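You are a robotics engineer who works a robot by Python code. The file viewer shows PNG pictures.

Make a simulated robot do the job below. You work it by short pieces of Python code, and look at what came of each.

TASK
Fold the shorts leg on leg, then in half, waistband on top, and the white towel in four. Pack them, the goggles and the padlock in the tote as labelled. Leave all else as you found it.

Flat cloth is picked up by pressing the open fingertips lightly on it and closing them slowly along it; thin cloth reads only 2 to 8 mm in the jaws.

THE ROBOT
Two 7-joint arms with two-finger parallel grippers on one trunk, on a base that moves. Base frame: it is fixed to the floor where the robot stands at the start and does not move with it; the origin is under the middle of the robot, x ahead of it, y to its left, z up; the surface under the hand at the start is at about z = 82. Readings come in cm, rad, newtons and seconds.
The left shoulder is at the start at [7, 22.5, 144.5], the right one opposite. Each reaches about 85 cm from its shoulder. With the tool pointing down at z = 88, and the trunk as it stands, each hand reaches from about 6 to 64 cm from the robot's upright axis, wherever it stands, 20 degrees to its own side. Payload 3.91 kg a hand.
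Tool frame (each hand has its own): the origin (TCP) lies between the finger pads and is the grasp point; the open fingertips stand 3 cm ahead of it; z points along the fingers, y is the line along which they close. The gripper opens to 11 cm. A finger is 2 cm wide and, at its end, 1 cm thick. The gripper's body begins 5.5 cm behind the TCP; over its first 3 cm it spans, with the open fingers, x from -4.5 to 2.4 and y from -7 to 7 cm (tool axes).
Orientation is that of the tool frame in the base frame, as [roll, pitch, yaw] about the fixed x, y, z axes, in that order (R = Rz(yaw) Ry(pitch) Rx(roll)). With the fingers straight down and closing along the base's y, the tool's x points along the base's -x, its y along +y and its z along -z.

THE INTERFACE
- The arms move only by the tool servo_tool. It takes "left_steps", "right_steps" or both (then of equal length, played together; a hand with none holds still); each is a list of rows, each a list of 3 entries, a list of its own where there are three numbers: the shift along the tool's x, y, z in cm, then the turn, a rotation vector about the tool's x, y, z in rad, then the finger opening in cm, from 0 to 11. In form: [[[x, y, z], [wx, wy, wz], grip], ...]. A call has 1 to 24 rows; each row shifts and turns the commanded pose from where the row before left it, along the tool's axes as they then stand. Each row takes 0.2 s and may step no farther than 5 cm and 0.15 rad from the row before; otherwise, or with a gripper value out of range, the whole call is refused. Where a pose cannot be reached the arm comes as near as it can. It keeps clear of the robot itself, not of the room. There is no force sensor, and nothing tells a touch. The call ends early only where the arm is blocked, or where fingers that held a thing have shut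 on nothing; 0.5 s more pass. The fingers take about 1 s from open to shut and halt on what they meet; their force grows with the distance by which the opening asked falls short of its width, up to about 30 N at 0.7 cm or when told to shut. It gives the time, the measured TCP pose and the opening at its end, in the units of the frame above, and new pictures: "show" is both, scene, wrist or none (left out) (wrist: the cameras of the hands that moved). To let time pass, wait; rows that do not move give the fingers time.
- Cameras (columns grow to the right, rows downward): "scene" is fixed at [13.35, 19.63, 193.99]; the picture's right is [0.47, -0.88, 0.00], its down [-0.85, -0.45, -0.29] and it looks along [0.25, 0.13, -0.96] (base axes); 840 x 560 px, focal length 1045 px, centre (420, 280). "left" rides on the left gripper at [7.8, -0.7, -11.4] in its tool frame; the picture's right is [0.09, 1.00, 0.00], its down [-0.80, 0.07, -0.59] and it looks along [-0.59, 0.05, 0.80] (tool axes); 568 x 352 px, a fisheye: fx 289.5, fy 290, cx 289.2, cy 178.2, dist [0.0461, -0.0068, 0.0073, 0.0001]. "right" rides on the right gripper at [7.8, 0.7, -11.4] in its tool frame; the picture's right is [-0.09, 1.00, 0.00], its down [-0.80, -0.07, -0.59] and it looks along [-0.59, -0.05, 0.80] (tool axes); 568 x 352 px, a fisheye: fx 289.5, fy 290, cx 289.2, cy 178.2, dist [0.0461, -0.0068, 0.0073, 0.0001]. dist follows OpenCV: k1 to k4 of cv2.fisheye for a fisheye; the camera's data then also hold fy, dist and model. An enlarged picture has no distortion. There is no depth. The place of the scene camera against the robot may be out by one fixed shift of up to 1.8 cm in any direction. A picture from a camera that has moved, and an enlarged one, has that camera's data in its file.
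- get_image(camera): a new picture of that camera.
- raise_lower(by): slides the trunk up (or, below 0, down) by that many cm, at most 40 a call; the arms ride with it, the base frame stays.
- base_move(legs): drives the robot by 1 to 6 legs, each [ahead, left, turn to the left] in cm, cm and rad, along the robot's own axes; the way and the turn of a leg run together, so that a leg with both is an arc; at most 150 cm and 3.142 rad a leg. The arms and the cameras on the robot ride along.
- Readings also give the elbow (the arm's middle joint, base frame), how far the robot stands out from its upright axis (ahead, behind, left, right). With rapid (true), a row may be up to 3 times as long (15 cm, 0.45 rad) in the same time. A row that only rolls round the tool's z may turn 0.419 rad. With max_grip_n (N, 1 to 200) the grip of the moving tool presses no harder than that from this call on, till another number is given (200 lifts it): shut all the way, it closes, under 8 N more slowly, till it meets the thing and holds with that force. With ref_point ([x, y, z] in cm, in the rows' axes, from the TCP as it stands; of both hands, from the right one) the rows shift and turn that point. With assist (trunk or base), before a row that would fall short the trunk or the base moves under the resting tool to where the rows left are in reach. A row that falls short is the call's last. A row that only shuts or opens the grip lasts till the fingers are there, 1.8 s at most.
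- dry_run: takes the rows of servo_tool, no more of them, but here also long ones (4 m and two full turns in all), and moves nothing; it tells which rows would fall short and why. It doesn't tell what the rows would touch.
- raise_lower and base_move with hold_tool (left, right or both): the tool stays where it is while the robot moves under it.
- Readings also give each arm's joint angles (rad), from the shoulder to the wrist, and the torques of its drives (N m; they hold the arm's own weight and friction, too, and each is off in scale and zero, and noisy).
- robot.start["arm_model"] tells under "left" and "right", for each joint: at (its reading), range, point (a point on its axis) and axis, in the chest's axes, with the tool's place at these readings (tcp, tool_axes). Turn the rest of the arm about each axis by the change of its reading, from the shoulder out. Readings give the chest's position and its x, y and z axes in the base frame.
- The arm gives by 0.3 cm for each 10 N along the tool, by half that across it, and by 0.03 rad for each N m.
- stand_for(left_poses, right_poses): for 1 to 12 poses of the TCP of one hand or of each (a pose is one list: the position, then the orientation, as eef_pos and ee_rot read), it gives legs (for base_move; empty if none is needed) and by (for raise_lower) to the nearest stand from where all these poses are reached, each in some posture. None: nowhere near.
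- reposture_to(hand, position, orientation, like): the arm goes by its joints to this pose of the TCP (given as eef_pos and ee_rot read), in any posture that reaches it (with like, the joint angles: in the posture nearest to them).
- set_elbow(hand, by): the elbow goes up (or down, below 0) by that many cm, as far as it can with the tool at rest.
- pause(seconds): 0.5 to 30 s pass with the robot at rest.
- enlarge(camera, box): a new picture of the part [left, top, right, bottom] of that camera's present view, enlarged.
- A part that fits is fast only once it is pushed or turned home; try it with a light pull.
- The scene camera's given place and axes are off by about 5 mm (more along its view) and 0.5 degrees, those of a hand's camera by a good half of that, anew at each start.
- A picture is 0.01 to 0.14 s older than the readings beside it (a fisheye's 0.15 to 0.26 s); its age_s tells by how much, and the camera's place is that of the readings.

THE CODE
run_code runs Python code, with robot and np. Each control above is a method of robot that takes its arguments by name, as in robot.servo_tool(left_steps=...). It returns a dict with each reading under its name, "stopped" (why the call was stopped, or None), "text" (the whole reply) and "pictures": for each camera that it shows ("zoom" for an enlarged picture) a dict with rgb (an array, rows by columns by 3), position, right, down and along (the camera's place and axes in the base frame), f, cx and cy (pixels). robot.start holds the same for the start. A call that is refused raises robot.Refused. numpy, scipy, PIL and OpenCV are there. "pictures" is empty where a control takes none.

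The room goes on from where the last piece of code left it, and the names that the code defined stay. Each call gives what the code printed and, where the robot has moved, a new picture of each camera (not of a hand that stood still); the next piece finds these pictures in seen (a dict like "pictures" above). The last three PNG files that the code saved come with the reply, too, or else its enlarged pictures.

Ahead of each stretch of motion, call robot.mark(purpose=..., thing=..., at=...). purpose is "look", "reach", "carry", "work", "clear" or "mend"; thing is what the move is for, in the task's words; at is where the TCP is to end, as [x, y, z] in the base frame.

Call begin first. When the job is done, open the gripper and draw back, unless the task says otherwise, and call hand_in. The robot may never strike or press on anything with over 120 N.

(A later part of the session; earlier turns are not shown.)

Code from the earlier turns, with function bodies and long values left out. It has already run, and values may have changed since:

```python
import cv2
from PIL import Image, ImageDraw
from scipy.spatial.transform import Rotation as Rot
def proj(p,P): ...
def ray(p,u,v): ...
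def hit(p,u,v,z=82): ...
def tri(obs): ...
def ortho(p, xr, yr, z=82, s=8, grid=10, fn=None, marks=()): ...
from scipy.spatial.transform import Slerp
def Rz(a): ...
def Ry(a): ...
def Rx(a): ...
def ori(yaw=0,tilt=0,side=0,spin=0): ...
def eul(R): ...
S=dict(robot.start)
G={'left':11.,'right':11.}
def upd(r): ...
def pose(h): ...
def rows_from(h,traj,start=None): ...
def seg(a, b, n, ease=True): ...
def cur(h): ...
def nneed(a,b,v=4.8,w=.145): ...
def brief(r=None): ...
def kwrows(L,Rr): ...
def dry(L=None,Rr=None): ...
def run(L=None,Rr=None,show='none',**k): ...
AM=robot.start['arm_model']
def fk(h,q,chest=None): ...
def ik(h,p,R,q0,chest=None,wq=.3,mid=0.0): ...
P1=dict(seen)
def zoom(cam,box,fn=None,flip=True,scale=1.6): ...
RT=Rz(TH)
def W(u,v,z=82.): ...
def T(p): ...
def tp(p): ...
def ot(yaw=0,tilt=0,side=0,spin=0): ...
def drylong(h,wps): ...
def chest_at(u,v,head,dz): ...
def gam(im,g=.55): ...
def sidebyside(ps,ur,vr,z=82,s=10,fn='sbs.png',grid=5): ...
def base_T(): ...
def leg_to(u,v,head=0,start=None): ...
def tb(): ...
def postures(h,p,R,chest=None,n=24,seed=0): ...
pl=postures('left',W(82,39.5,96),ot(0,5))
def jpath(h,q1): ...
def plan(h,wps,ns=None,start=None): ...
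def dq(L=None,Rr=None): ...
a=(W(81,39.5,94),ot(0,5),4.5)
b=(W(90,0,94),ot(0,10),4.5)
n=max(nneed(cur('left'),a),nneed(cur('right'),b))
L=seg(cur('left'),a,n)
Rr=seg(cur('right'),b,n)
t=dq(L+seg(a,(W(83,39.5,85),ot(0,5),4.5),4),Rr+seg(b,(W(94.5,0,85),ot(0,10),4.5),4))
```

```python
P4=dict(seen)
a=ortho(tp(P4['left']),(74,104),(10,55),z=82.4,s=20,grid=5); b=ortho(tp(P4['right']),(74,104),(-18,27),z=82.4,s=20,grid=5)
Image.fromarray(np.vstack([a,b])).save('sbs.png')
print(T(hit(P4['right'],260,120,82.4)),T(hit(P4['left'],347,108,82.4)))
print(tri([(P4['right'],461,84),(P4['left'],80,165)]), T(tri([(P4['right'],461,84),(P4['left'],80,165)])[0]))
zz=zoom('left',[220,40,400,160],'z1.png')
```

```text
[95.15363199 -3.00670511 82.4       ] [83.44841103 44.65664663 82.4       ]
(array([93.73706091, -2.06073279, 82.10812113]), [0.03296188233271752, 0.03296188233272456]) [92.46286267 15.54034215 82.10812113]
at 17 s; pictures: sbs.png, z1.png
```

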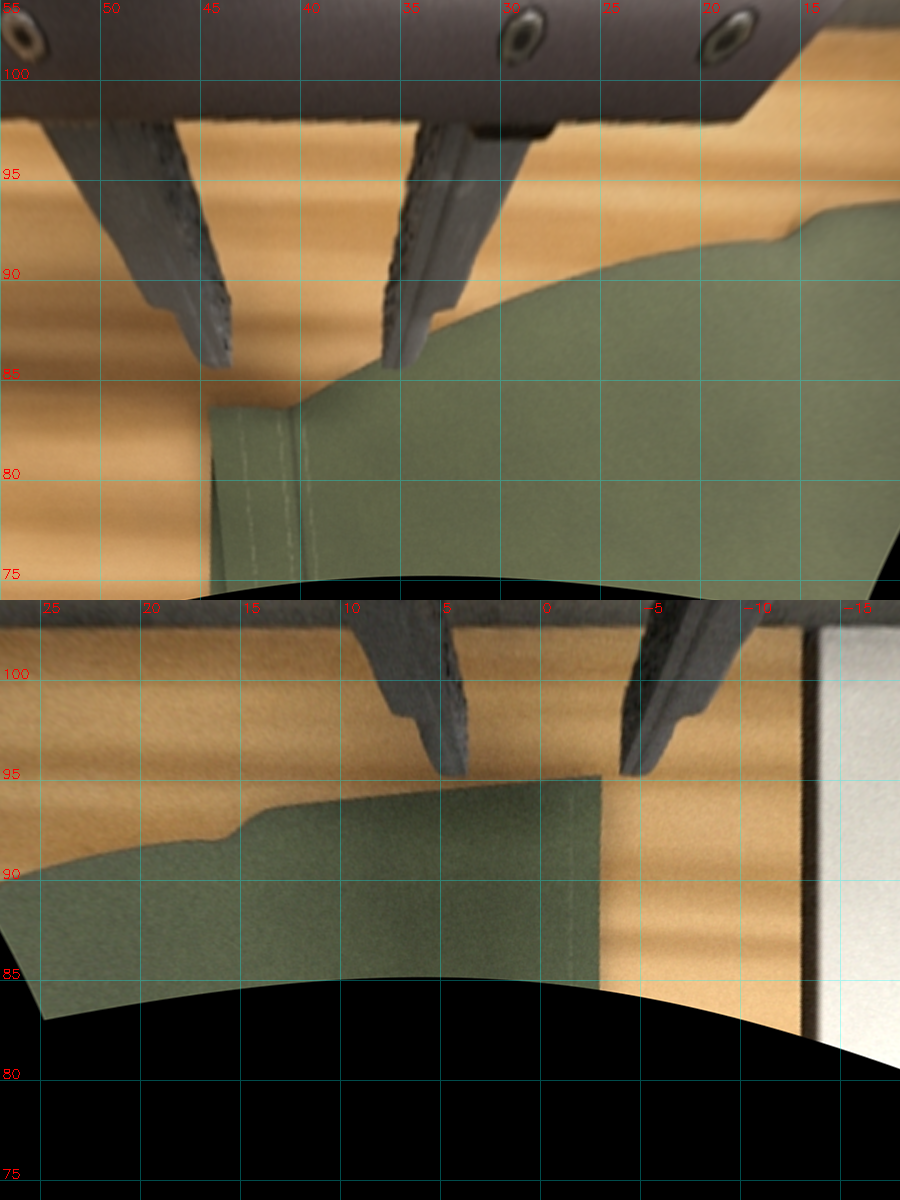

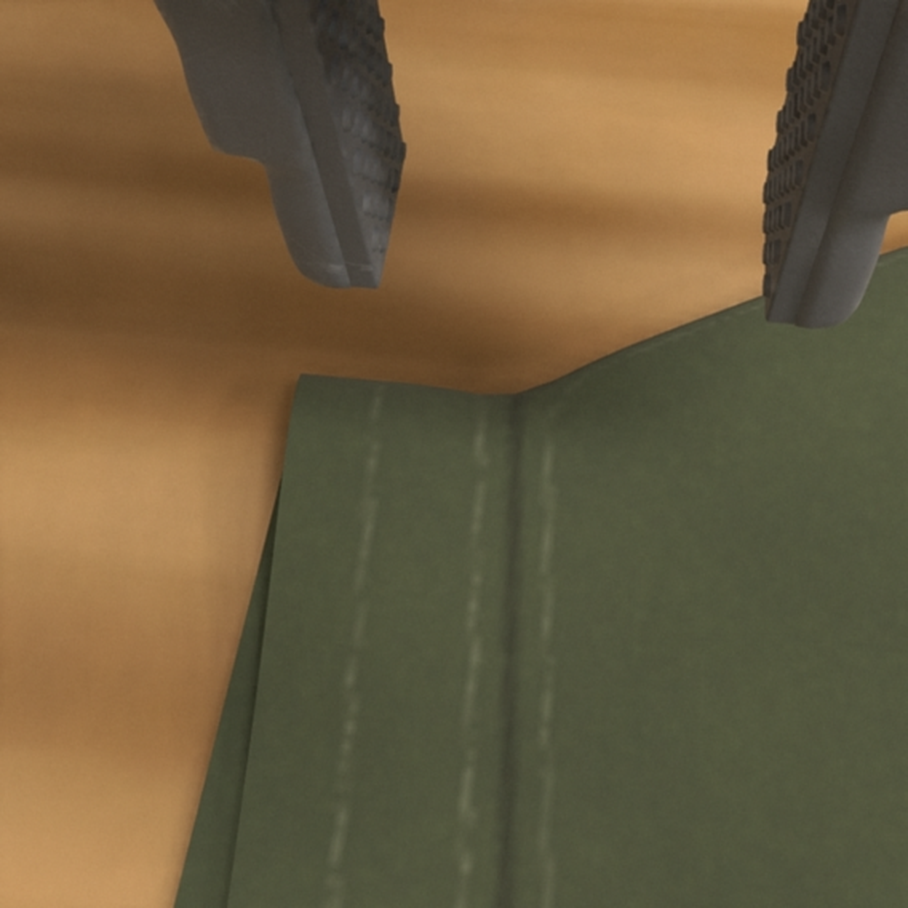

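```python
def tipwp(u,v,z,R,g):
    # pose whose fingertip centre is at u,v and whose lowest fingertip corner is at z
    zt=R[:,2]; low=abs(R[2,0])*0.8
    return (W(u,v,z+low)-3*zt,R,g)
def tipof(h):
    p,R=pose(h); t=T(p+3*R[:,2]); t[2]-=abs(R[2,0])*0.8; return np.round(t,2)
def tq(): 
    for h in('left','right'): print(h,'tip',tipof(h),'w',S[h+'_gripper_width'],'tau',S[h+'_joint torques'])
tq()
RL=ot(0,2); RR=ot(0,8)
L=plan('left',[tipwp(82.3,40.5,83.6,RL,4.5),tipwp(82.3,40.5,82.2,RL,4.5)],[4,3])
Rr=plan('right',[tipwp(93.6,0.6,83.6,RR,4.5),tipwp(93.6,0.6,82.2,RR,4.5)],[4,3])
t=dq(L,Rr); print(t)
if 'short' not in t:
    robot.mark(purpose='reach',thing='shorts',at=Rr[-1][0].tolist())
    run(L,Rr); tq()
```

```text
left tip [81.37 39.59 91.  ] w 4.49 tau [17.09, 0.85, 6.08, -1.96, 0.21, -0.03, 0.12]
right tip [ 9.053e+01 -6.000e-02  9.088e+01] w 4.47 tau [17.93, -0.7, -0.82, 8.22, -0.07, 0.12, -0.05]
every row is in reach
t 19.7 stopped None base [27.62, 14.69, -0.182] trunk [-76.0, 18.0] out [72.0, 26.0, 42.0, 28.0]
left [88.32, 24.33, 85.35] [-3.138, 0.033, 2.951] w 4.49 q [1.567, 0.45, -2.115, 1.189, -1.026, 0.168, 2.356] elb [68.1, 41.8, 125.4]
right [91.67, -16.85, 85.38] [3.14, 0.14, 2.953] w 4.47 q [0.785, 0.0, -0.054, 0.782, -0.222, -1.419, 0.271] elb [52.9, -12.8, 106.7]
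left tip [82.3  40.44 82.33] w 4.49 tau [16.79, 2.01, 4.1, -1.59, 0.09, 0.01, 0.04]
right tip [93.62  0.63 82.3 ] w 4.47 tau [18.39, -1.22, -0.7, 8.34, 0.05, 0.03, -0.02]
at 20 s; pictures: scene, right, left
```

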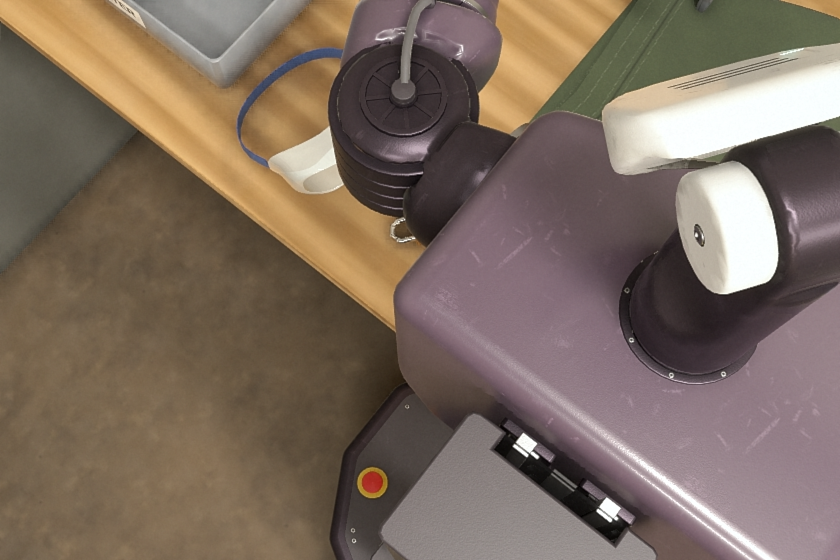

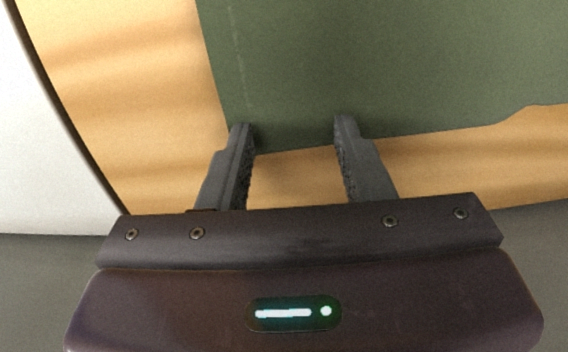

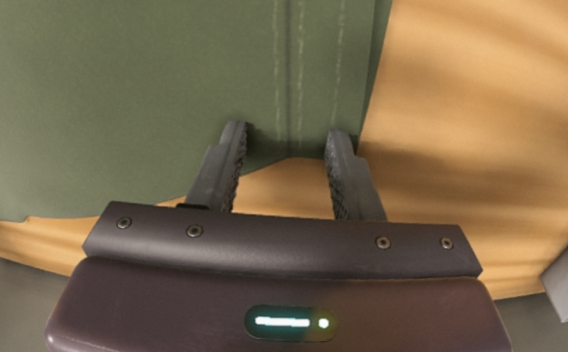

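```python
P5=dict(seen)
zl=zoom('left',[200,80,380,200],'z1.png'); zr=zoom('right',[200,80,380,200],'z2.png')
def match_height(pa,pb,ur,vr,zs,s=20):
    out=[]
    for z in zs:
        a=cv2.cvtColor(ortho(tp(pa),ur,vr,z=z,s=s,grid=0),cv2.COLOR_RGB2GRAY).astype(np.float32)
        b=cv2.cvtColor(ortho(tp(pb),ur,vr,z=z,s=s,grid=0),cv2.COLOR_RGB2GRAY).astype(np.float32)
        f=lambda x: cv2.GaussianBlur(x,(0,0),1.5)-cv2.GaussianBlur(x,(0,0),8)
        a,b=f(a),f(b); out.append(round(float((a*b).sum()/np.sqrt((a*a).sum()*(b*b).sum())),3))
    return dict(zip(np.round(zs,1).tolist(),out))
zs=np.arange(81,83.6,.2)
print(match_height(P4['left'],P5['left'],(77,80.5),(38,47),zs))
print(match_height(P4['left'],P5['left'],(86,93),(20,33),zs))
print(match_height(P4['right'],P5['right'],(90,97),(7,20),zs))
print(match_height(P4['right'],P5['right'],(88,100),(-17,-9),zs))
```

```text
{81.0: 0.92, 81.2: 0.921, 81.4: 0.913, 81.6: 0.898, 81.8: 0.875, 82.0: 0.843, 82.2: 0.804, 82.4: 0.759, 82.6: 0.708, 82.8: 0.652, 83.0: 0.592, 83.2: 0.529, 83.4: 0.463}
{81.0: 0.198, 81.2: 0.197, 81.4: 0.193, 81.6: 0.19, 81.8: 0.182, 82.0: 0.166, 82.2: 0.135, 82.4: 0.093, 82.6: 0.05, 82.8: 0.004, 83.0: -0.05, 83.2: -0.098, 83.4: -0.126}
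{81.0: 0.817, 81.2: 0.819, 81.4: 0.748, 81.6: 0.679, 81.8: 0.613, 82.0: 0.532, 82.2: 0.451, 82.4: 0.356, 82.6: 0.26, 82.8: 0.184, 83.0: 0.129, 83.2: 0.083, 83.4: 0.046}
{81.0: 0.678, 81.2: 0.88, 81.4: 0.98, 81.6: 0.935, 81.8: 0.759, 82.0: 0.508, 82.2: 0.249, 82.4: 0.023, 82.6: -0.171, 82.8: -0.329, 83.0: -0.44, 83.2: -0.487, 83.4: -0.467}
at 20 s; pictures: z1.png, z2.png
```

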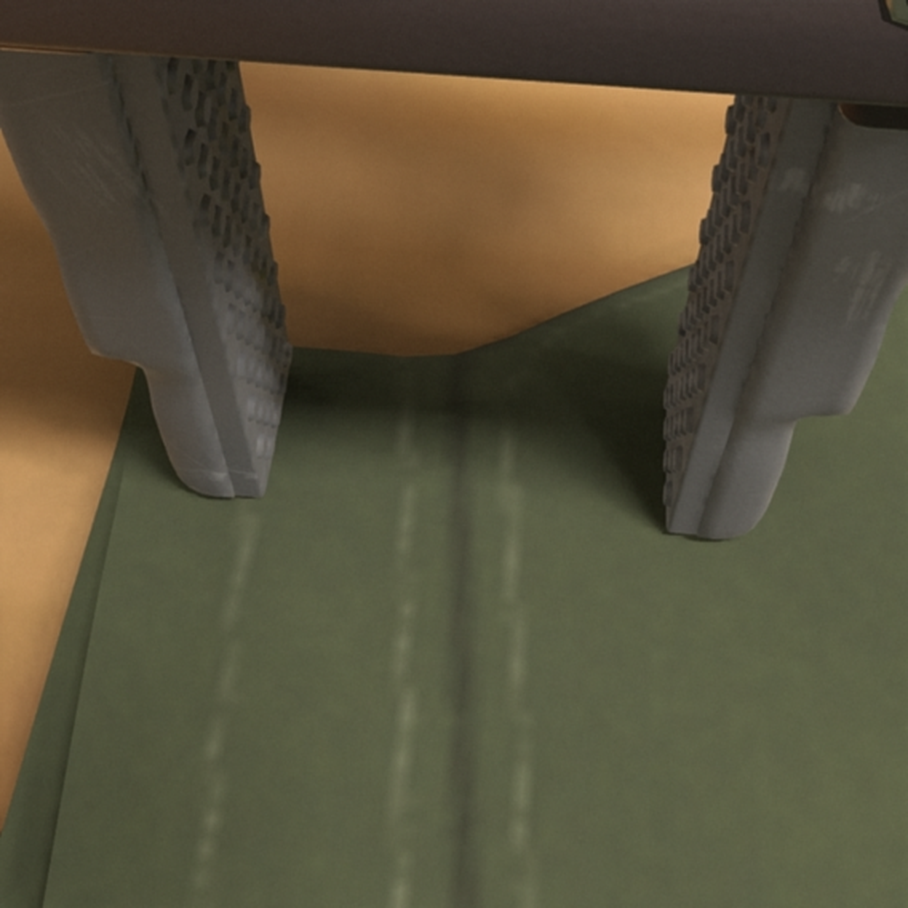

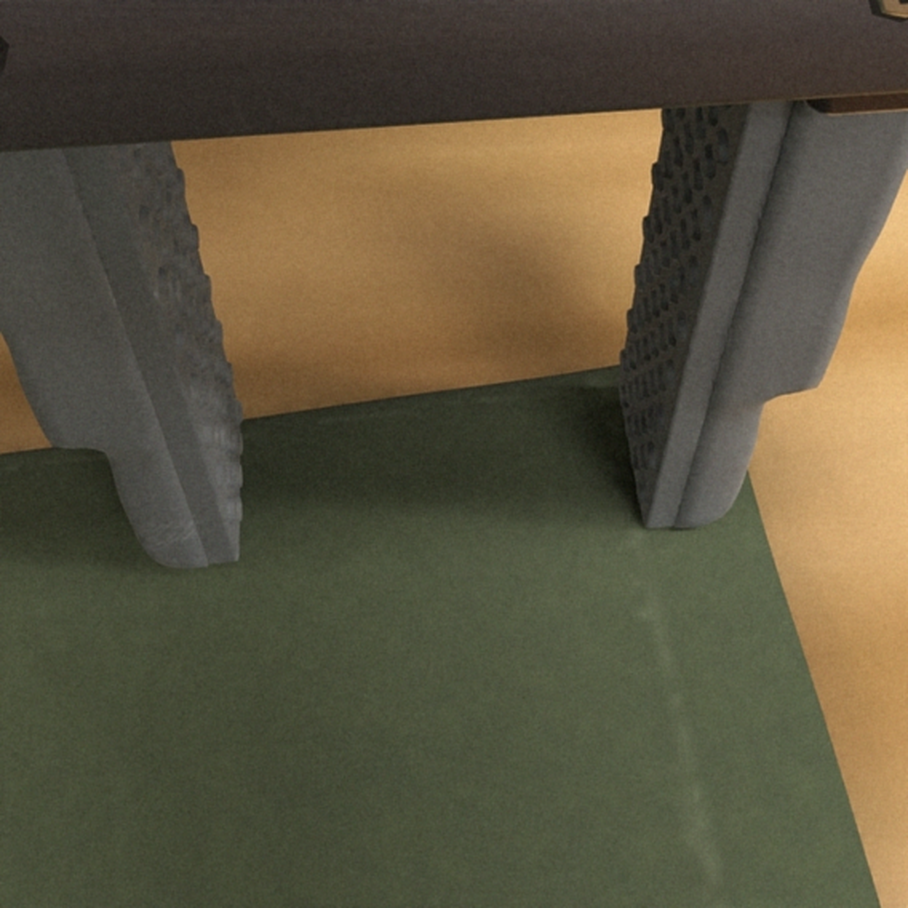

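```python
L=plan('left',[tipwp(82.4,40.4,81.6,RL,4.5)],[3]); Rr=plan('right',[tipwp(93.8,0.7,81.6,RR,4.5)],[3])
run(L,Rr); tq()
```

```text
t 20.7 stopped None base [27.61, 14.69, -0.182] trunk [-76.0, 18.0] out [72.0, 26.0, 42.0, 28.0]
left [88.33, 24.29, 85.26] [3.135, 0.033, 2.955] w 4.49 q [1.557, 0.429, -2.117, 1.155, -1.031, 0.173, 2.353] elb [68.2, 41.2, 125.1]
right [91.76, -16.83, 85.29] [-3.142, 0.143, 2.951] w 4.47 q [0.81, 0.0, -0.063, 0.733, -0.211, -1.395, 0.267] elb [53.3, -12.8, 107.3]
left tip [82.31 40.43 82.24] w 4.49 tau [11.54, 0.36, 2.05, -2.32, 0.69, -0.23, 0.04]
right tip [93.72  0.66 82.21] w 4.47 tau [14.68, -1.96, -1.05, 4.42, -0.1, 0.47, -0.01]
at 21 s; pictures: scene
```

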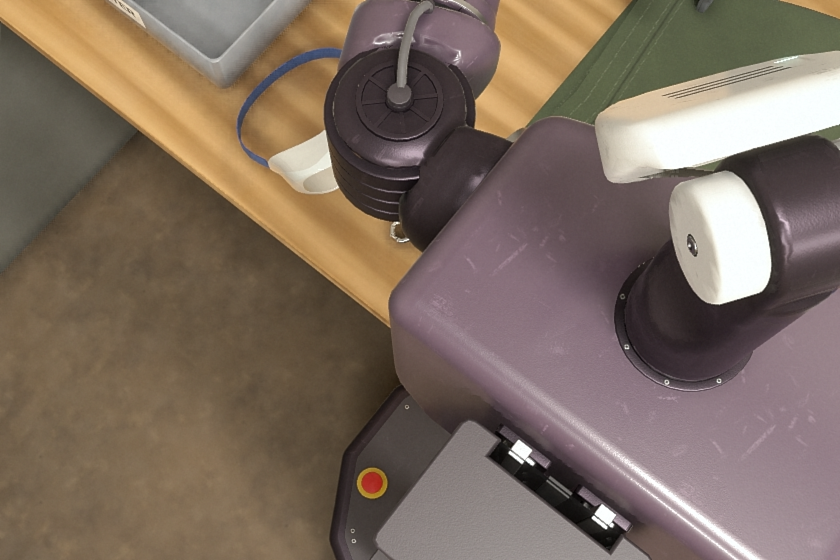

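```python
Z=[0,0,0]
robot.mark(purpose='work',thing='shorts',at=S['right_eef_pos'])
rows=[[Z,Z,g] for g in (4.1,3.7)]
r=upd(robot.servo_tool(left_steps=rows,right_steps=rows)); G.update(left=3.7,right=3.7); brief(); tq(); print(S['chest axes'],S['chest position'])
```

```text
t 22.0 stopped None base [27.63, 14.69, -0.181] trunk [-76.0, 18.0] out [72.0, 26.0, 42.0, 28.0]
left [88.38, 24.24, 85.26] [3.135, 0.035, 2.957] w 3.65 q [1.557, 0.428, -2.117, 1.155, -1.033, 0.171, 2.354] elb [68.2, 41.2, 125.1]
right [91.87, -16.71, 85.29] [-3.14, 0.145, 2.951] w 3.68 q [0.81, -0.002, -0.066, 0.735, -0.209, -1.393, 0.269] elb [53.4, -12.8, 107.3]
left tip [82.38 40.39 82.23] w 3.65 tau [12.63, 0.82, 2.05, -2.1, 0.73, -0.31, 0.12]
right tip [93.81  0.8  82.21] w 3.68 tau [13.7, 0.86, -0.18, 4.99, 0.07, 0.05, -0.09]
[[0.9837, -0.1797, -0.0015], [0.1797, 0.9837, -0.0002], [0.0015, -0.0001, 1.0]] [27.98, 14.57, 126.51]
at 22 s; pictures: scene, right, left
```

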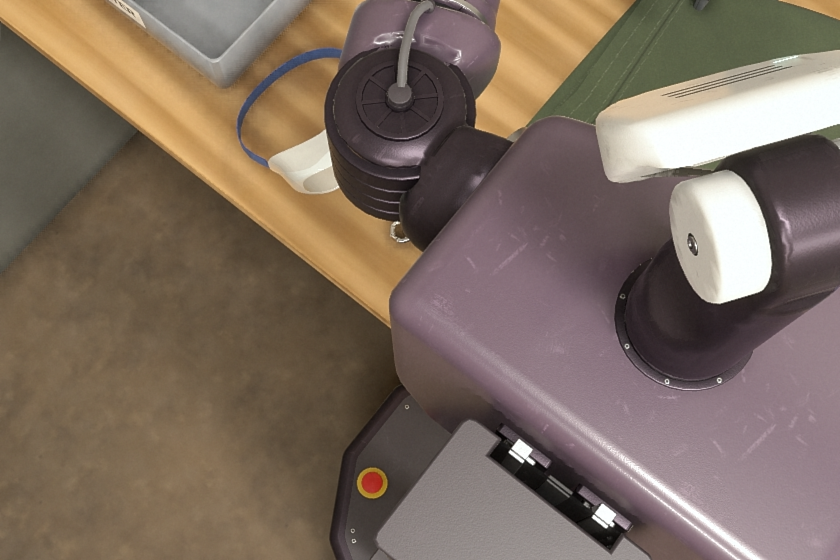

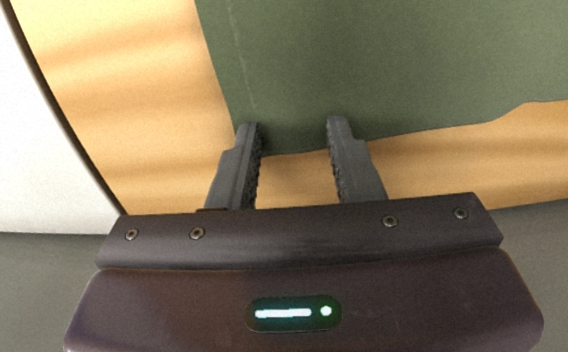

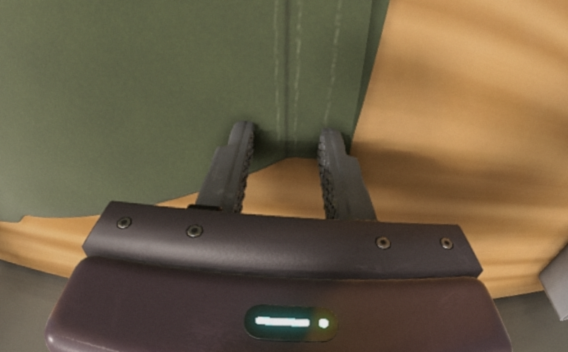

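```python
rows=[[Z,Z,g] for g in (3.3,2.9,2.5,2.1,1.7,1.3,0,0)]
r=upd(robot.servo_tool(left_steps=rows,right_steps=rows)); G.update(left=0,right=0); brief(); tq()
zl=zoom('left',[200,80,380,200],'z1.png'); zr=zoom('right',[200,80,380,200],'z2.png')
```

```text
t 30.0 stopped None base [27.62, 14.69, -0.182] trunk [-76.0, 18.0] out [72.0, 26.0, 42.0, 28.0]
left [88.44, 24.17, 85.27] [3.135, 0.038, 2.951] w 0.67 q [1.557, 0.428, -2.114, 1.157, -1.033, 0.166, 2.351] elb [68.2, 41.2, 125.1]
right [91.91, -16.65, 85.3] [3.138, 0.14, 2.953] w 0.7 q [0.817, -0.003, -0.059, 0.724, -0.211, -1.395, 0.265] elb [53.5, -12.8, 107.4]
left tip [82.46 40.33 82.24] w 0.67 tau [10.38, 1.82, 1.04, -1.09, 0.21, -0.03, 0.15]
right tip [93.82  0.88 82.22] w 0.7 tau [14.68, 1.39, -0.07, 5.04, 0.21, 0.16, -0.07]
at 30 s; pictures: scene, right, left, z1.png, z2.png
```

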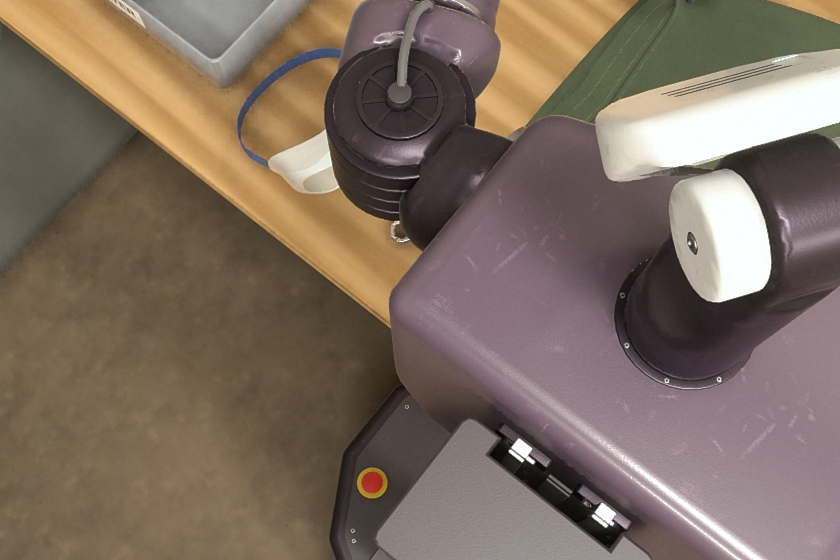

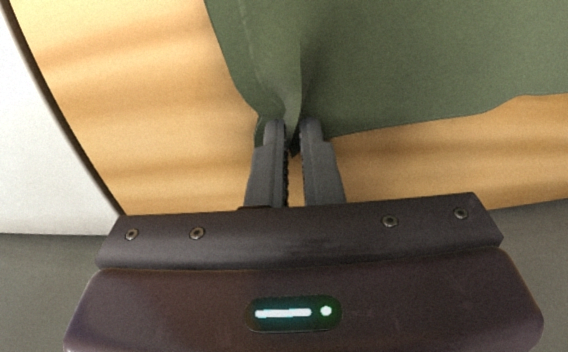

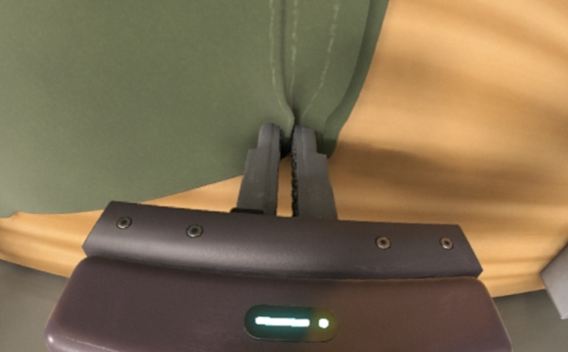

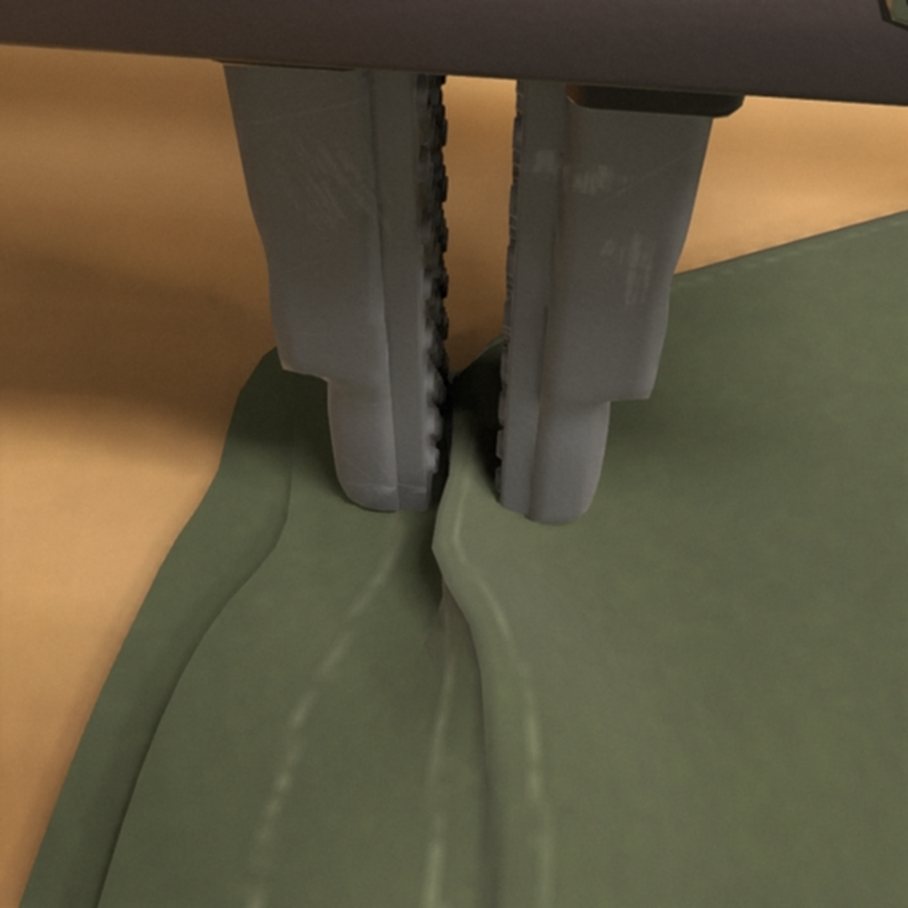

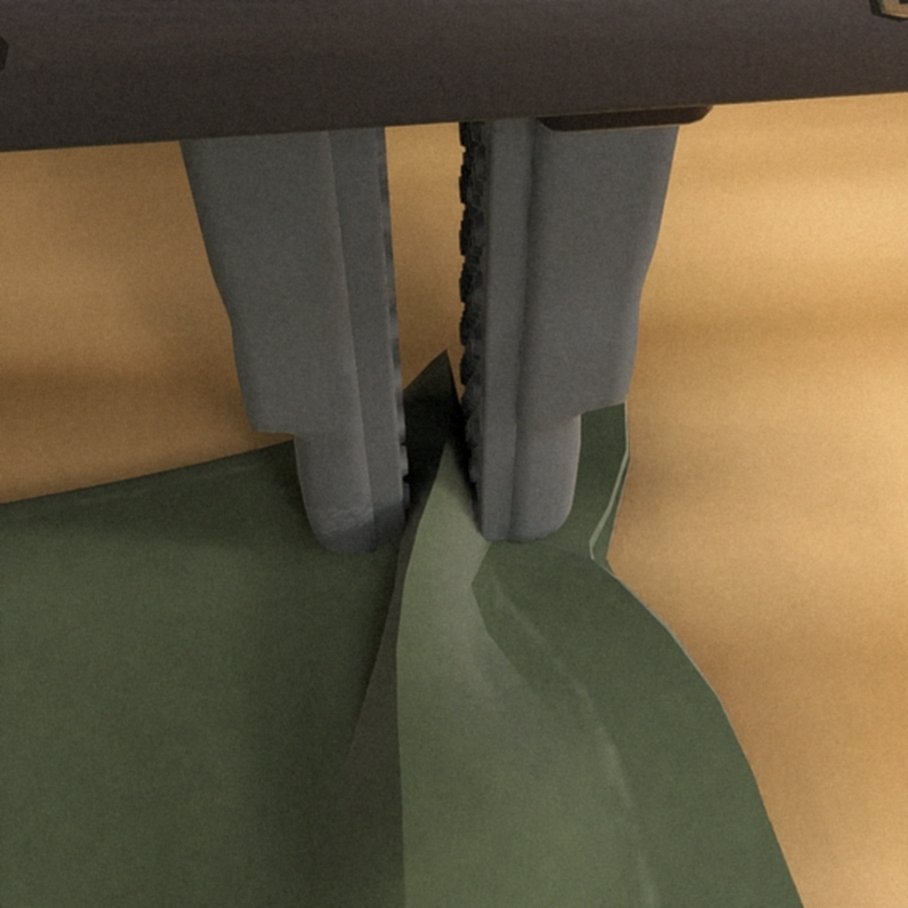

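```python
CMD={'left':tipwp(82.4,40.4,81.5,RL,0)[:2],'right':tipwp(93.8,0.7,81.5,RR,0)[:2]}
def cur(h): return (*CMD[h],G[h])
def sync():
    for h in('left','right'): CMD[h]=pose(h)
def kwrows(L,Rr):
    kw={}
    if L: kw['left_steps']=rows_from('left',L,CMD['left'])
    if Rr: kw['right_steps']=rows_from('right',Rr,CMD['right'])
    return kw
def run(L=None,Rr=None,show='none',quiet=False,**k):
    kw=kwrows(L,Rr)
    if show!='none': kw['show']=show
    r=upd(robot.servo_tool(**kw,**k))
    for h,X in(('left',L),('right',Rr)):
        if X: G[h]=X[-1][2]; CMD[h]=X[-1][:2]
    if r['stopped'] or 'short' in r['text']: print('!!',r['text'][:500]); sync()
    if not quiet:
        brief()
    print('t',S['time'],[(h,'tip',tipof(h).tolist(),'err',np.round(T(pose(h)[0]-CMD[h][0]),2).tolist(),'w',S[h+'_gripper_width']) for h in('left','right')])
    return r
def track(h,traj,q0,chest):
    q=np.array(q0); worst=0; rg=np.array(AM[h]['range']); mm=9
    for p,R,g in traj:
        q,e,ea,pts=ik(h,p,R,q,chest,wq=.5,mid=.25); worst=max(worst,e+ea*20); mm=min(mm,np.min(np.minimum(q-rg[:,0],rg[:,1]-q)))
    return q,worst,mm,T(pts[3])
uc=63.9
for back,up,tl in [(22,0,50),(22,10,50),(22,18,50),(28,0,50),(28,10,50),(34,0,50)]:
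    print(back,up,tl)
    for h,(u0,v),mid in [('left',(82.4,40.4),(75,93)),('right',(93.8,.8),(76,104))]:
        a=cur(h); b=tipwp(mid[0],v,mid[1],ot(0,25),0)
        q,w,mm,el=track(h,seg(a,b,6),S[h+'_joint angles'],chest_at(24.4,19.6,.4,-18))
        c=(b[0]+W(-back,0,up),b[1],0); d=tipwp(2*uc-u0,v,83.5,ot(0,tl),0)
        q2,w2,mm2,el2=track(h,seg(c,d,8),q,chest_at(24.4-back,19.6,.4,-18+up))
        print('  ',h,round(w,2),round(mm,2),'|',np.round(q2,2),round(w2,2),round(mm2,2),np.round(el2))
```

```text
22 0 50
   left 0.0 0.37 | [ 1.07  1.07 -2.25  2.16  0.76 -0.98  1.23] 0.0 0.3 [ 22.  68. 118.]
   right 0.29 0.02 | [-0.76  0.78 -0.69  2.33  0.87 -0.5   0.22] 0.01 0.03 [ -4. -23. 109.]
22 10 50
   left 0.0 0.37 | [ 0.9   0.85 -2.25  1.81  0.81 -0.89  1.36] 0.0 0.29 [ 25.  64. 123.]
   right 0.29 0.02 | [-0.74  0.55 -0.57  1.98  0.63 -0.31  0.31] 0.0 0.11 [ -7. -17. 116.]
22 18 50
   left 0.0 0.37 | [ 0.75  0.68 -2.23  1.48  0.77 -0.81  1.52] 0.0 0.3 [ 25.  60. 126.]
   right 0.29 0.02 | [-0.65  0.39 -0.52  1.67  0.51 -0.13  0.34] 0.0 0.13 [ -6. -13. 121.]
28 0 50
   left 0.0 0.37 | [ 1.16  1.04 -2.12  2.04  0.33 -0.95  1.56] 0.0 0.41 [ 18.  67. 119.]
   right 0.29 0.02 | [-0.66  0.62 -0.52  2.27  0.64 -0.63  0.23] 0.0 0.09 [-10. -19. 106.]
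28 10 50
   left 0.0 0.37 | [ 0.97  0.83 -2.16  1.71  0.52 -0.85  1.57] 0.0 0.39 [ 20.  63. 124.]
   right 0.29 0.02 | [-0.63  0.44 -0.46  1.93  0.48 -0.39  0.28] 0.0 0.11 [-11. -15. 113.]
34 0 50
   left 0.0 0.37 | [ 1.19  0.97 -1.99  1.89  0.06 -0.88  1.76] 0.0 0.42 [ 14.  66. 119.]
   right 0.29 0.02 | [-0.52  0.46 -0.39  2.17  0.43 -0.72  0.23] 0.0 0.09 [-14. -15. 102.]
at 30 s; pictures: none, as the robot has not moved
```

```python
def curve(pts,n,ease=True):
    # pts: list of (p,R,g); smooth spline through them, n rows
    from scipy.interpolate import PchipInterpolator, CubicSpline
    P=np.array([p[0] for p in pts]); 
    ang=[Rot.from_matrix(pts[i][1].T@pts[i+1][1]).magnitude() for i in range(len(pts)-1)]
    d=np.r_[0,np.cumsum(np.maximum(np.maximum(np.linalg.norm(np.diff(P,axis=0),axis=1),np.array(ang)*25),.5))]; d/=d[-1]
    return curve_t(pts,d,n,ease)
def curve_t(pts,d,n,ease=True):
    from scipy.interpolate import PchipInterpolator
    P=np.array([T(p[0]) for p in pts]); f=PchipInterpolator(d,P); sl=Slerp(d,Rot.from_matrix([p[1] for p in pts])); out=[]
    for i in range(1,n+1):
        t=i/n
        if ease: t=.5*t+.5*t*t*(3-2*t)
        t=min(max(t,d[0]),d[-1])
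        out.append((RT@f(t),sl(t).as_matrix(),float(np.interp(t,d,[p[2] for p in pts]))))
    return out
tt=[0,.3,.65,1]
L=curve_t([cur('left'),tipwp(81.7,40.4,85.5,ot(0,10),0),tipwp(79.8,40.4,89.7,ot(0,23),0),tipwp(77.3,40.4,93,ot(0,36),0)],tt,12)
Rr=curve_t([cur('right'),tipwp(91.8,.9,88,ot(0,16),0),tipwp(86,1,96,ot(0,28),0),tipwp(78,1.2,102.5,ot(0,40),0)],tt,12)
t=dq(L,Rr); print(t)
if 'short' not in t:
    robot.mark(purpose='work',thing='shorts',at=Rr[-1][0].tolist())
    run(L,Rr)
```

```text
every row is in reach
t 32.9 stopped None base [27.62, 14.69, -0.182] trunk [-76.0, 18.0] out [54.0, 26.0, 53.0, 28.0]
left [81.68, 25.5, 95.91] [3.135, 0.627, 2.951] w 0.49 q [1.775, 0.941, -2.114, 2.086, -0.846, -0.625, 2.538] elb [61.4, 54.9, 129.4]
right [74.87, -12.95, 105.38] [3.136, 0.698, 2.948] w 0.61 q [0.093, 0.024, -0.065, 2.244, -0.286, -1.637, 0.361] elb [35.2, -10.3, 96.9]
t 32.9 [('left', 'tip', [77.22, 40.37, 93.01], 'err', [-0.08, -0.05, 0.01], 'w', 0.49), ('right', 'tip', [77.9, 1.32, 102.57], 'err', [-0.1, 0.11, 0.07], 'w', 0.61)]
at 33 s; pictures: scene, right, left
```

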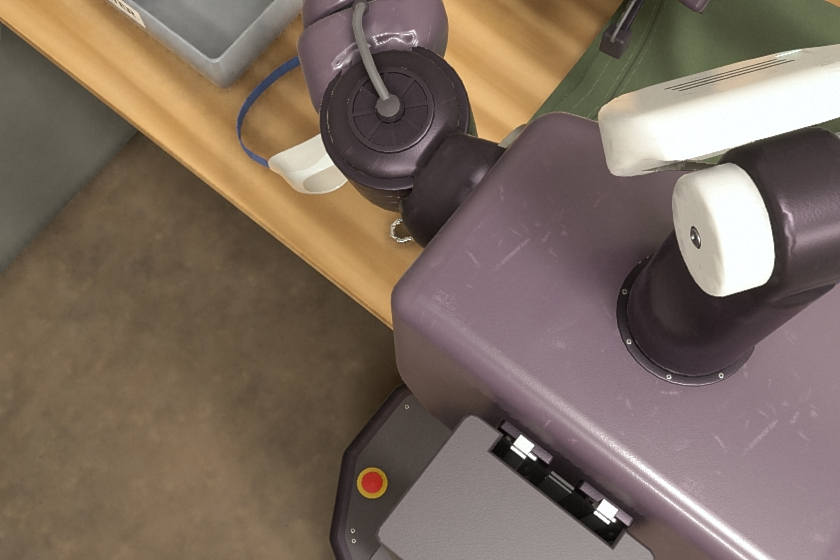

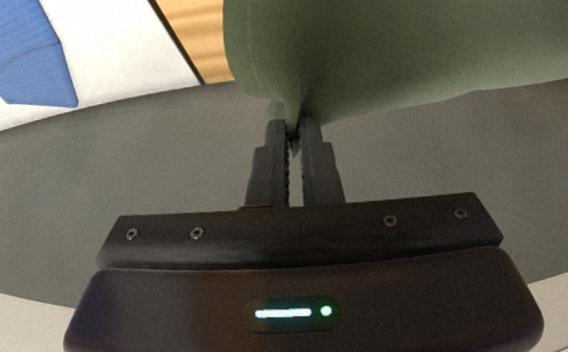

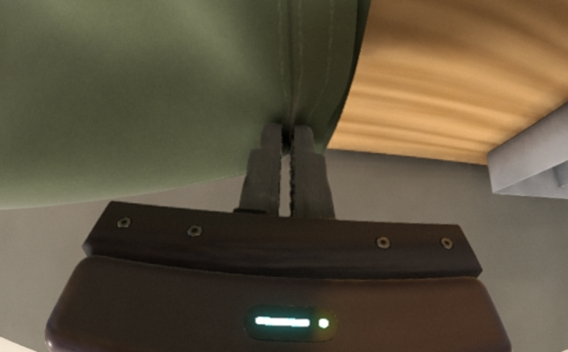

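```python
def bmove(legs,**k):
    r=upd(robot.base_move(legs=legs,**k)); sync(); brief(); tb(); 
    if r['stopped']: print('!!',r['text'][:400])
    return r
robot.mark(purpose='work',thing='shorts',at=(np.array(S['right_eef_pos'])+W(-25,0,0)).tolist())
r=bmove([[-25,0,0]]); tq()
```

```text
t 35.5 stopped None base [2.99, 19.58, -0.187] trunk [-76.1, 17.9] out [54.0, 26.0, 53.0, 28.0]
left [56.96, 30.01, 95.9] [3.135, 0.625, 2.951] w 0.49 q [1.775, 0.939, -2.114, 2.084, -0.848, -0.623, 2.539] elb [36.7, 59.4, 129.4]
right [50.13, -8.37, 105.41] [3.136, 0.696, 2.948] w 0.61 q [0.094, 0.024, -0.065, 2.243, -0.286, -1.641, 0.363] elb [10.4, -5.7, 96.9]
base(T) [-0.73 19.79  0.09] [('left', [50.33, 40.15, 95.9], 0.49), ('right', [50.81, 1.17, 105.41], 0.61)]
left tip [52.08 40.17 93.  ] w 0.49 tau [11.75, 0.42, 5.84, -0.45, 0.4, -0.52, 0.14]
right tip [ 52.73   1.18 102.59] w 0.61 tau [10.11, -0.89, 0.07, 7.04, 0.23, 0.58, -0.09]
at 36 s; pictures: scene, right, left
```

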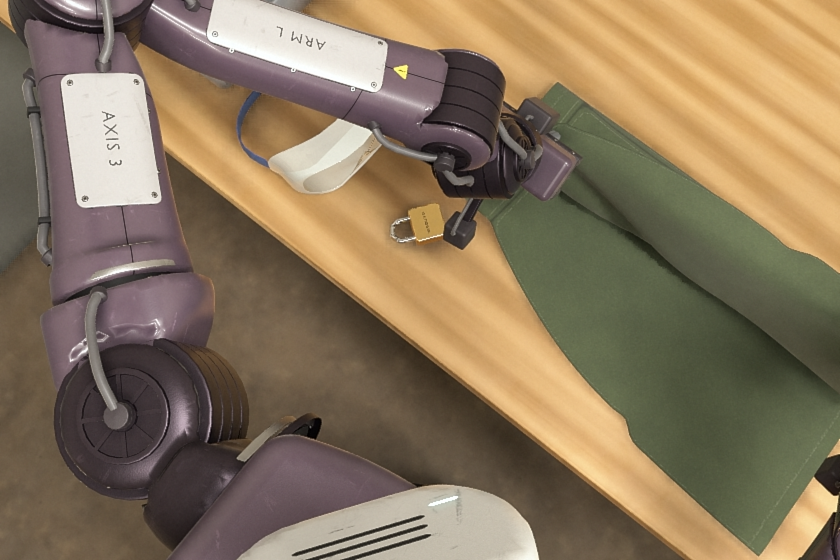

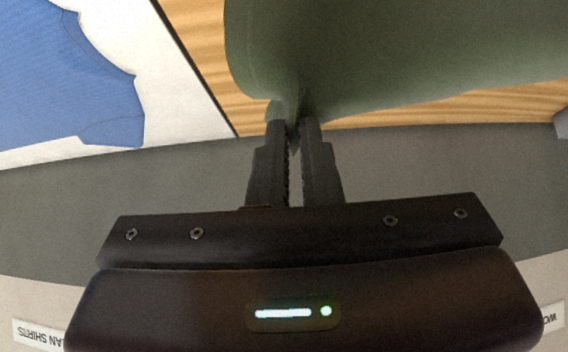

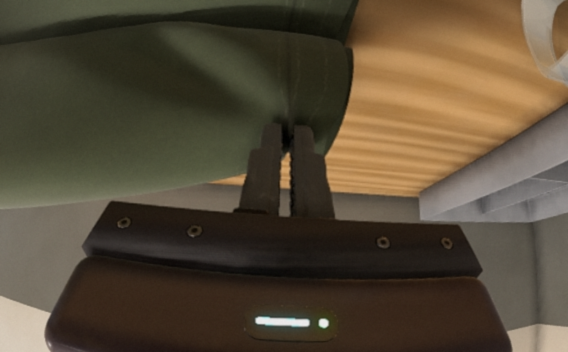

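```python
tt=[0,.5,1]
L=curve_t([cur('left'),tipwp(50,40.4,89.5,ot(0,45),0),tipwp(48.3,40.5,85.3,ot(0,52),0)],tt,11)
Rr=curve_t([cur('right'),tipwp(42.5,.7,95,ot(0,50),0),tipwp(36.7,.4,85.3,ot(0,58),0)],tt,11)
t=dq(L,Rr); print(t)
if 'short' not in t:
    robot.mark(purpose='work',thing='shorts',at=Rr[-1][0].tolist())
    run(L,Rr)
    zs_=zoom('scene',[420,40,840,320],'z1.png',scale=1.2)
```

```text
every row is in reach
t 38.9 stopped None base [2.99, 19.58, -0.187] trunk [-76.1, 17.9] out [50.0, 26.0, 55.0, 54.0]
left [52.49, 30.88, 87.84] [3.138, 0.904, 2.944] w 0.55 q [1.351, 1.026, -2.328, 2.103, 0.412, -0.983, 1.583] elb [34.2, 61.6, 121.5]
right [33.58, -5.97, 87.57] [3.135, 1.014, 2.955] w 0.61 q [-0.182, 0.986, -1.21, 2.244, 1.133, -0.569, 0.408] elb [-1.0, -27.4, 108.6]
t 38.9 [('left', 'tip', [48.13, 40.16, 85.36], 'err', [-0.16, -0.33, 0.06], 'w', 0.55), ('right', 'tip', [36.65, 0.45, 85.31], 'err', [-0.05, 0.03, 0.0], 'w', 0.61)]
at 39 s; pictures: scene, right, left, z1.png
```

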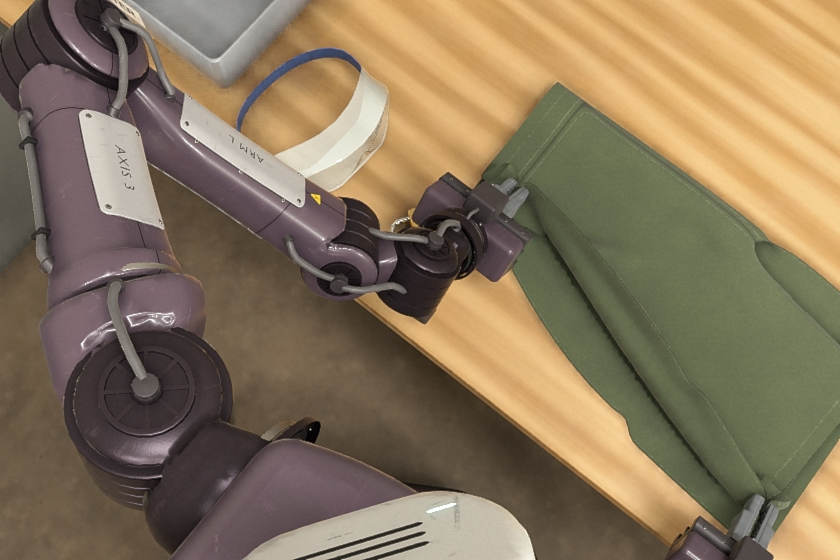

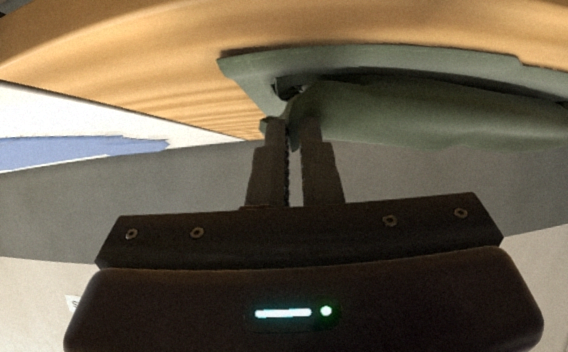

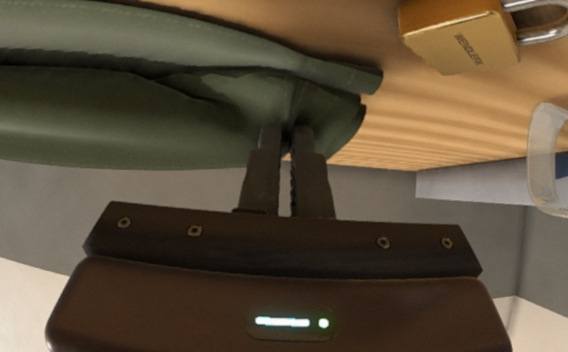

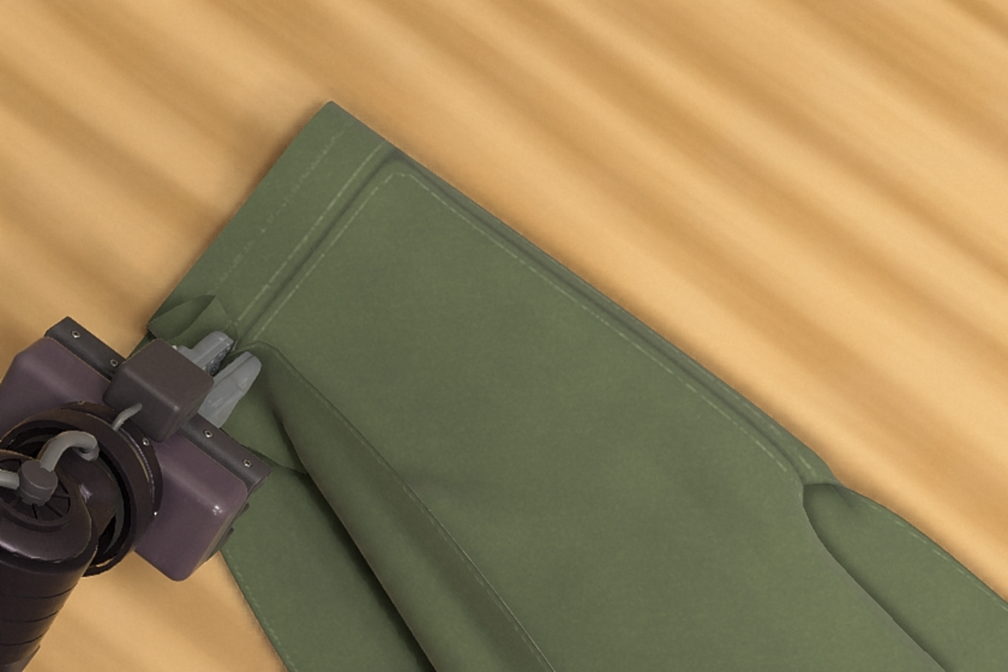

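```python
P6=dict(seen)
def scene_hi():
    # a sharp mosaic of the scene camera from enlargements
    return robot.enlarge(camera='scene',box=[420,0,840,280])['pictures']['zoom'],robot.enlarge(camera='scene',box=[420,280,840,560])['pictures']['zoom']
sidebyside([P1['scene'],P6['scene']],(25,75),(-10,52),z=82.5,s=12)
zs_=zoom('scene',[560,260,840,560],'z1.png',scale=1.2)
```

```text
at 39 s; pictures: sbs.png, z1.png
```

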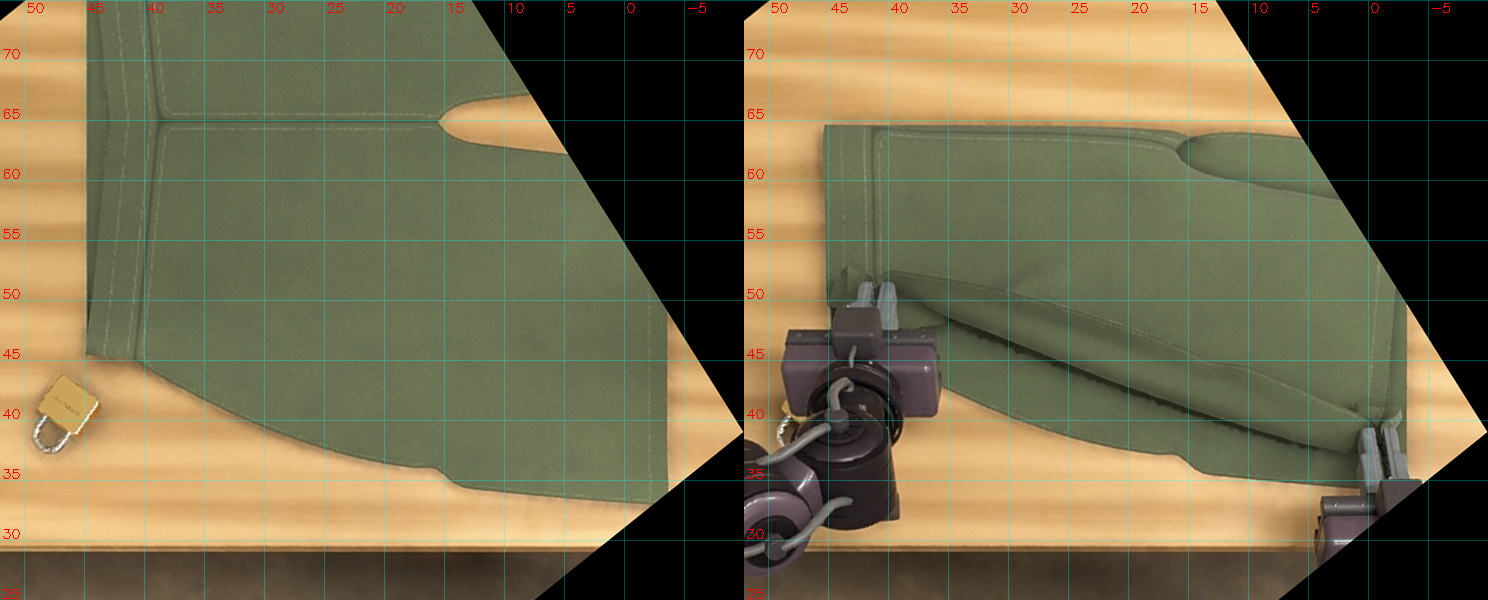

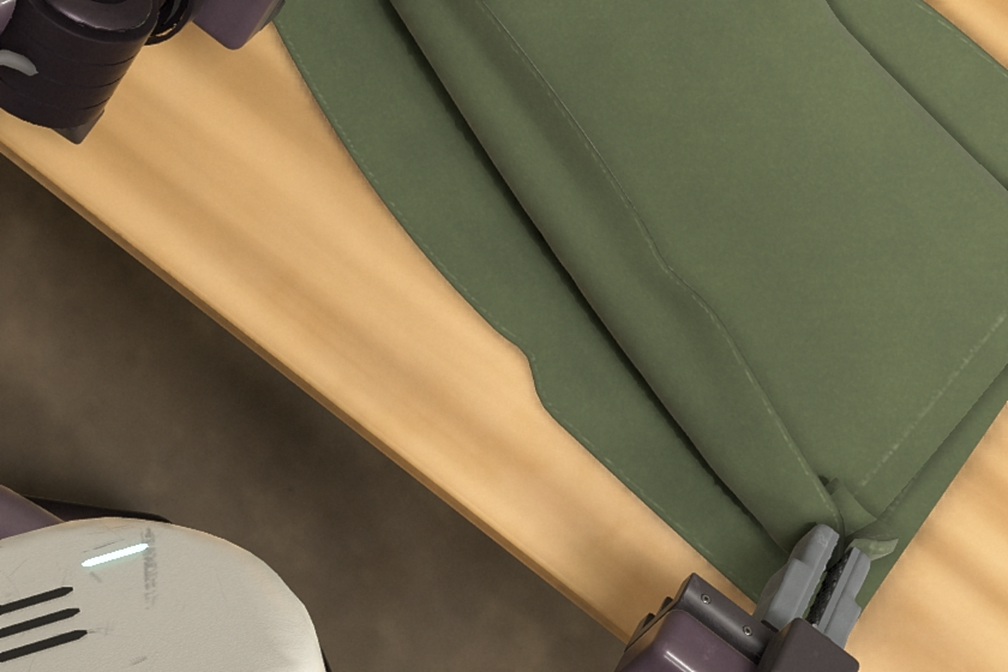

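```python
tt=[0,.5,1]
L=curve_t([cur('left'),tipwp(50,40.3,89.5,ot(0,58),0),tipwp(53,40.3,93.5,ot(0,66),0)],tt,9)
Rr=curve_t([cur('right'),tipwp(45,.6,95,ot(0,64),0),tipwp(57,.8,103,ot(0,70),0)],tt,9)
L2=curve_t([L[-1],tipwp(51.5,40.4,92,ot(0,70),0),tipwp(50,40.5,89.7,ot(0,72),0)],tt,9)
R2=curve_t([Rr[-1],tipwp(49.5,.4,98,ot(0,76),0),tipwp(43.5,0.2,90.5,ot(0,78),0)],tt,9)
t=dq(L+L2,Rr+R2); print(t)
if 'short' not in t:
    robot.mark(purpose='mend',thing='shorts',at=Rr[-1][0].tolist())
    run(L,Rr)
```

```text
every row is in reach
t 41.2 stopped None base [2.99, 19.58, -0.187] trunk [-76.1, 17.9] out [58.0, 26.0, 56.0, 53.0]
left [56.95, 30.08, 95.47] [3.138, 1.154, 2.946] w 0.49 q [1.199, 1.073, -2.122, 2.119, 0.798, -0.932, 1.152] elb [32.6, 62.6, 119.9]
right [53.42, -9.4, 104.82] [-3.14, 1.22, 2.956] w 0.35 q [0.264, 0.922, -0.789, 2.21, 0.471, -0.958, 0.723] elb [7.9, -28.1, 108.4]
t 41.2 [('left', 'tip', [53.05, 40.21, 93.52], 'err', [0.05, -0.08, 0.02], 'w', 0.49), ('right', 'tip', [57.05, 0.78, 103.04], 'err', [0.05, -0.02, 0.04], 'w', 0.35)]
at 41 s; pictures: scene, right, left
```

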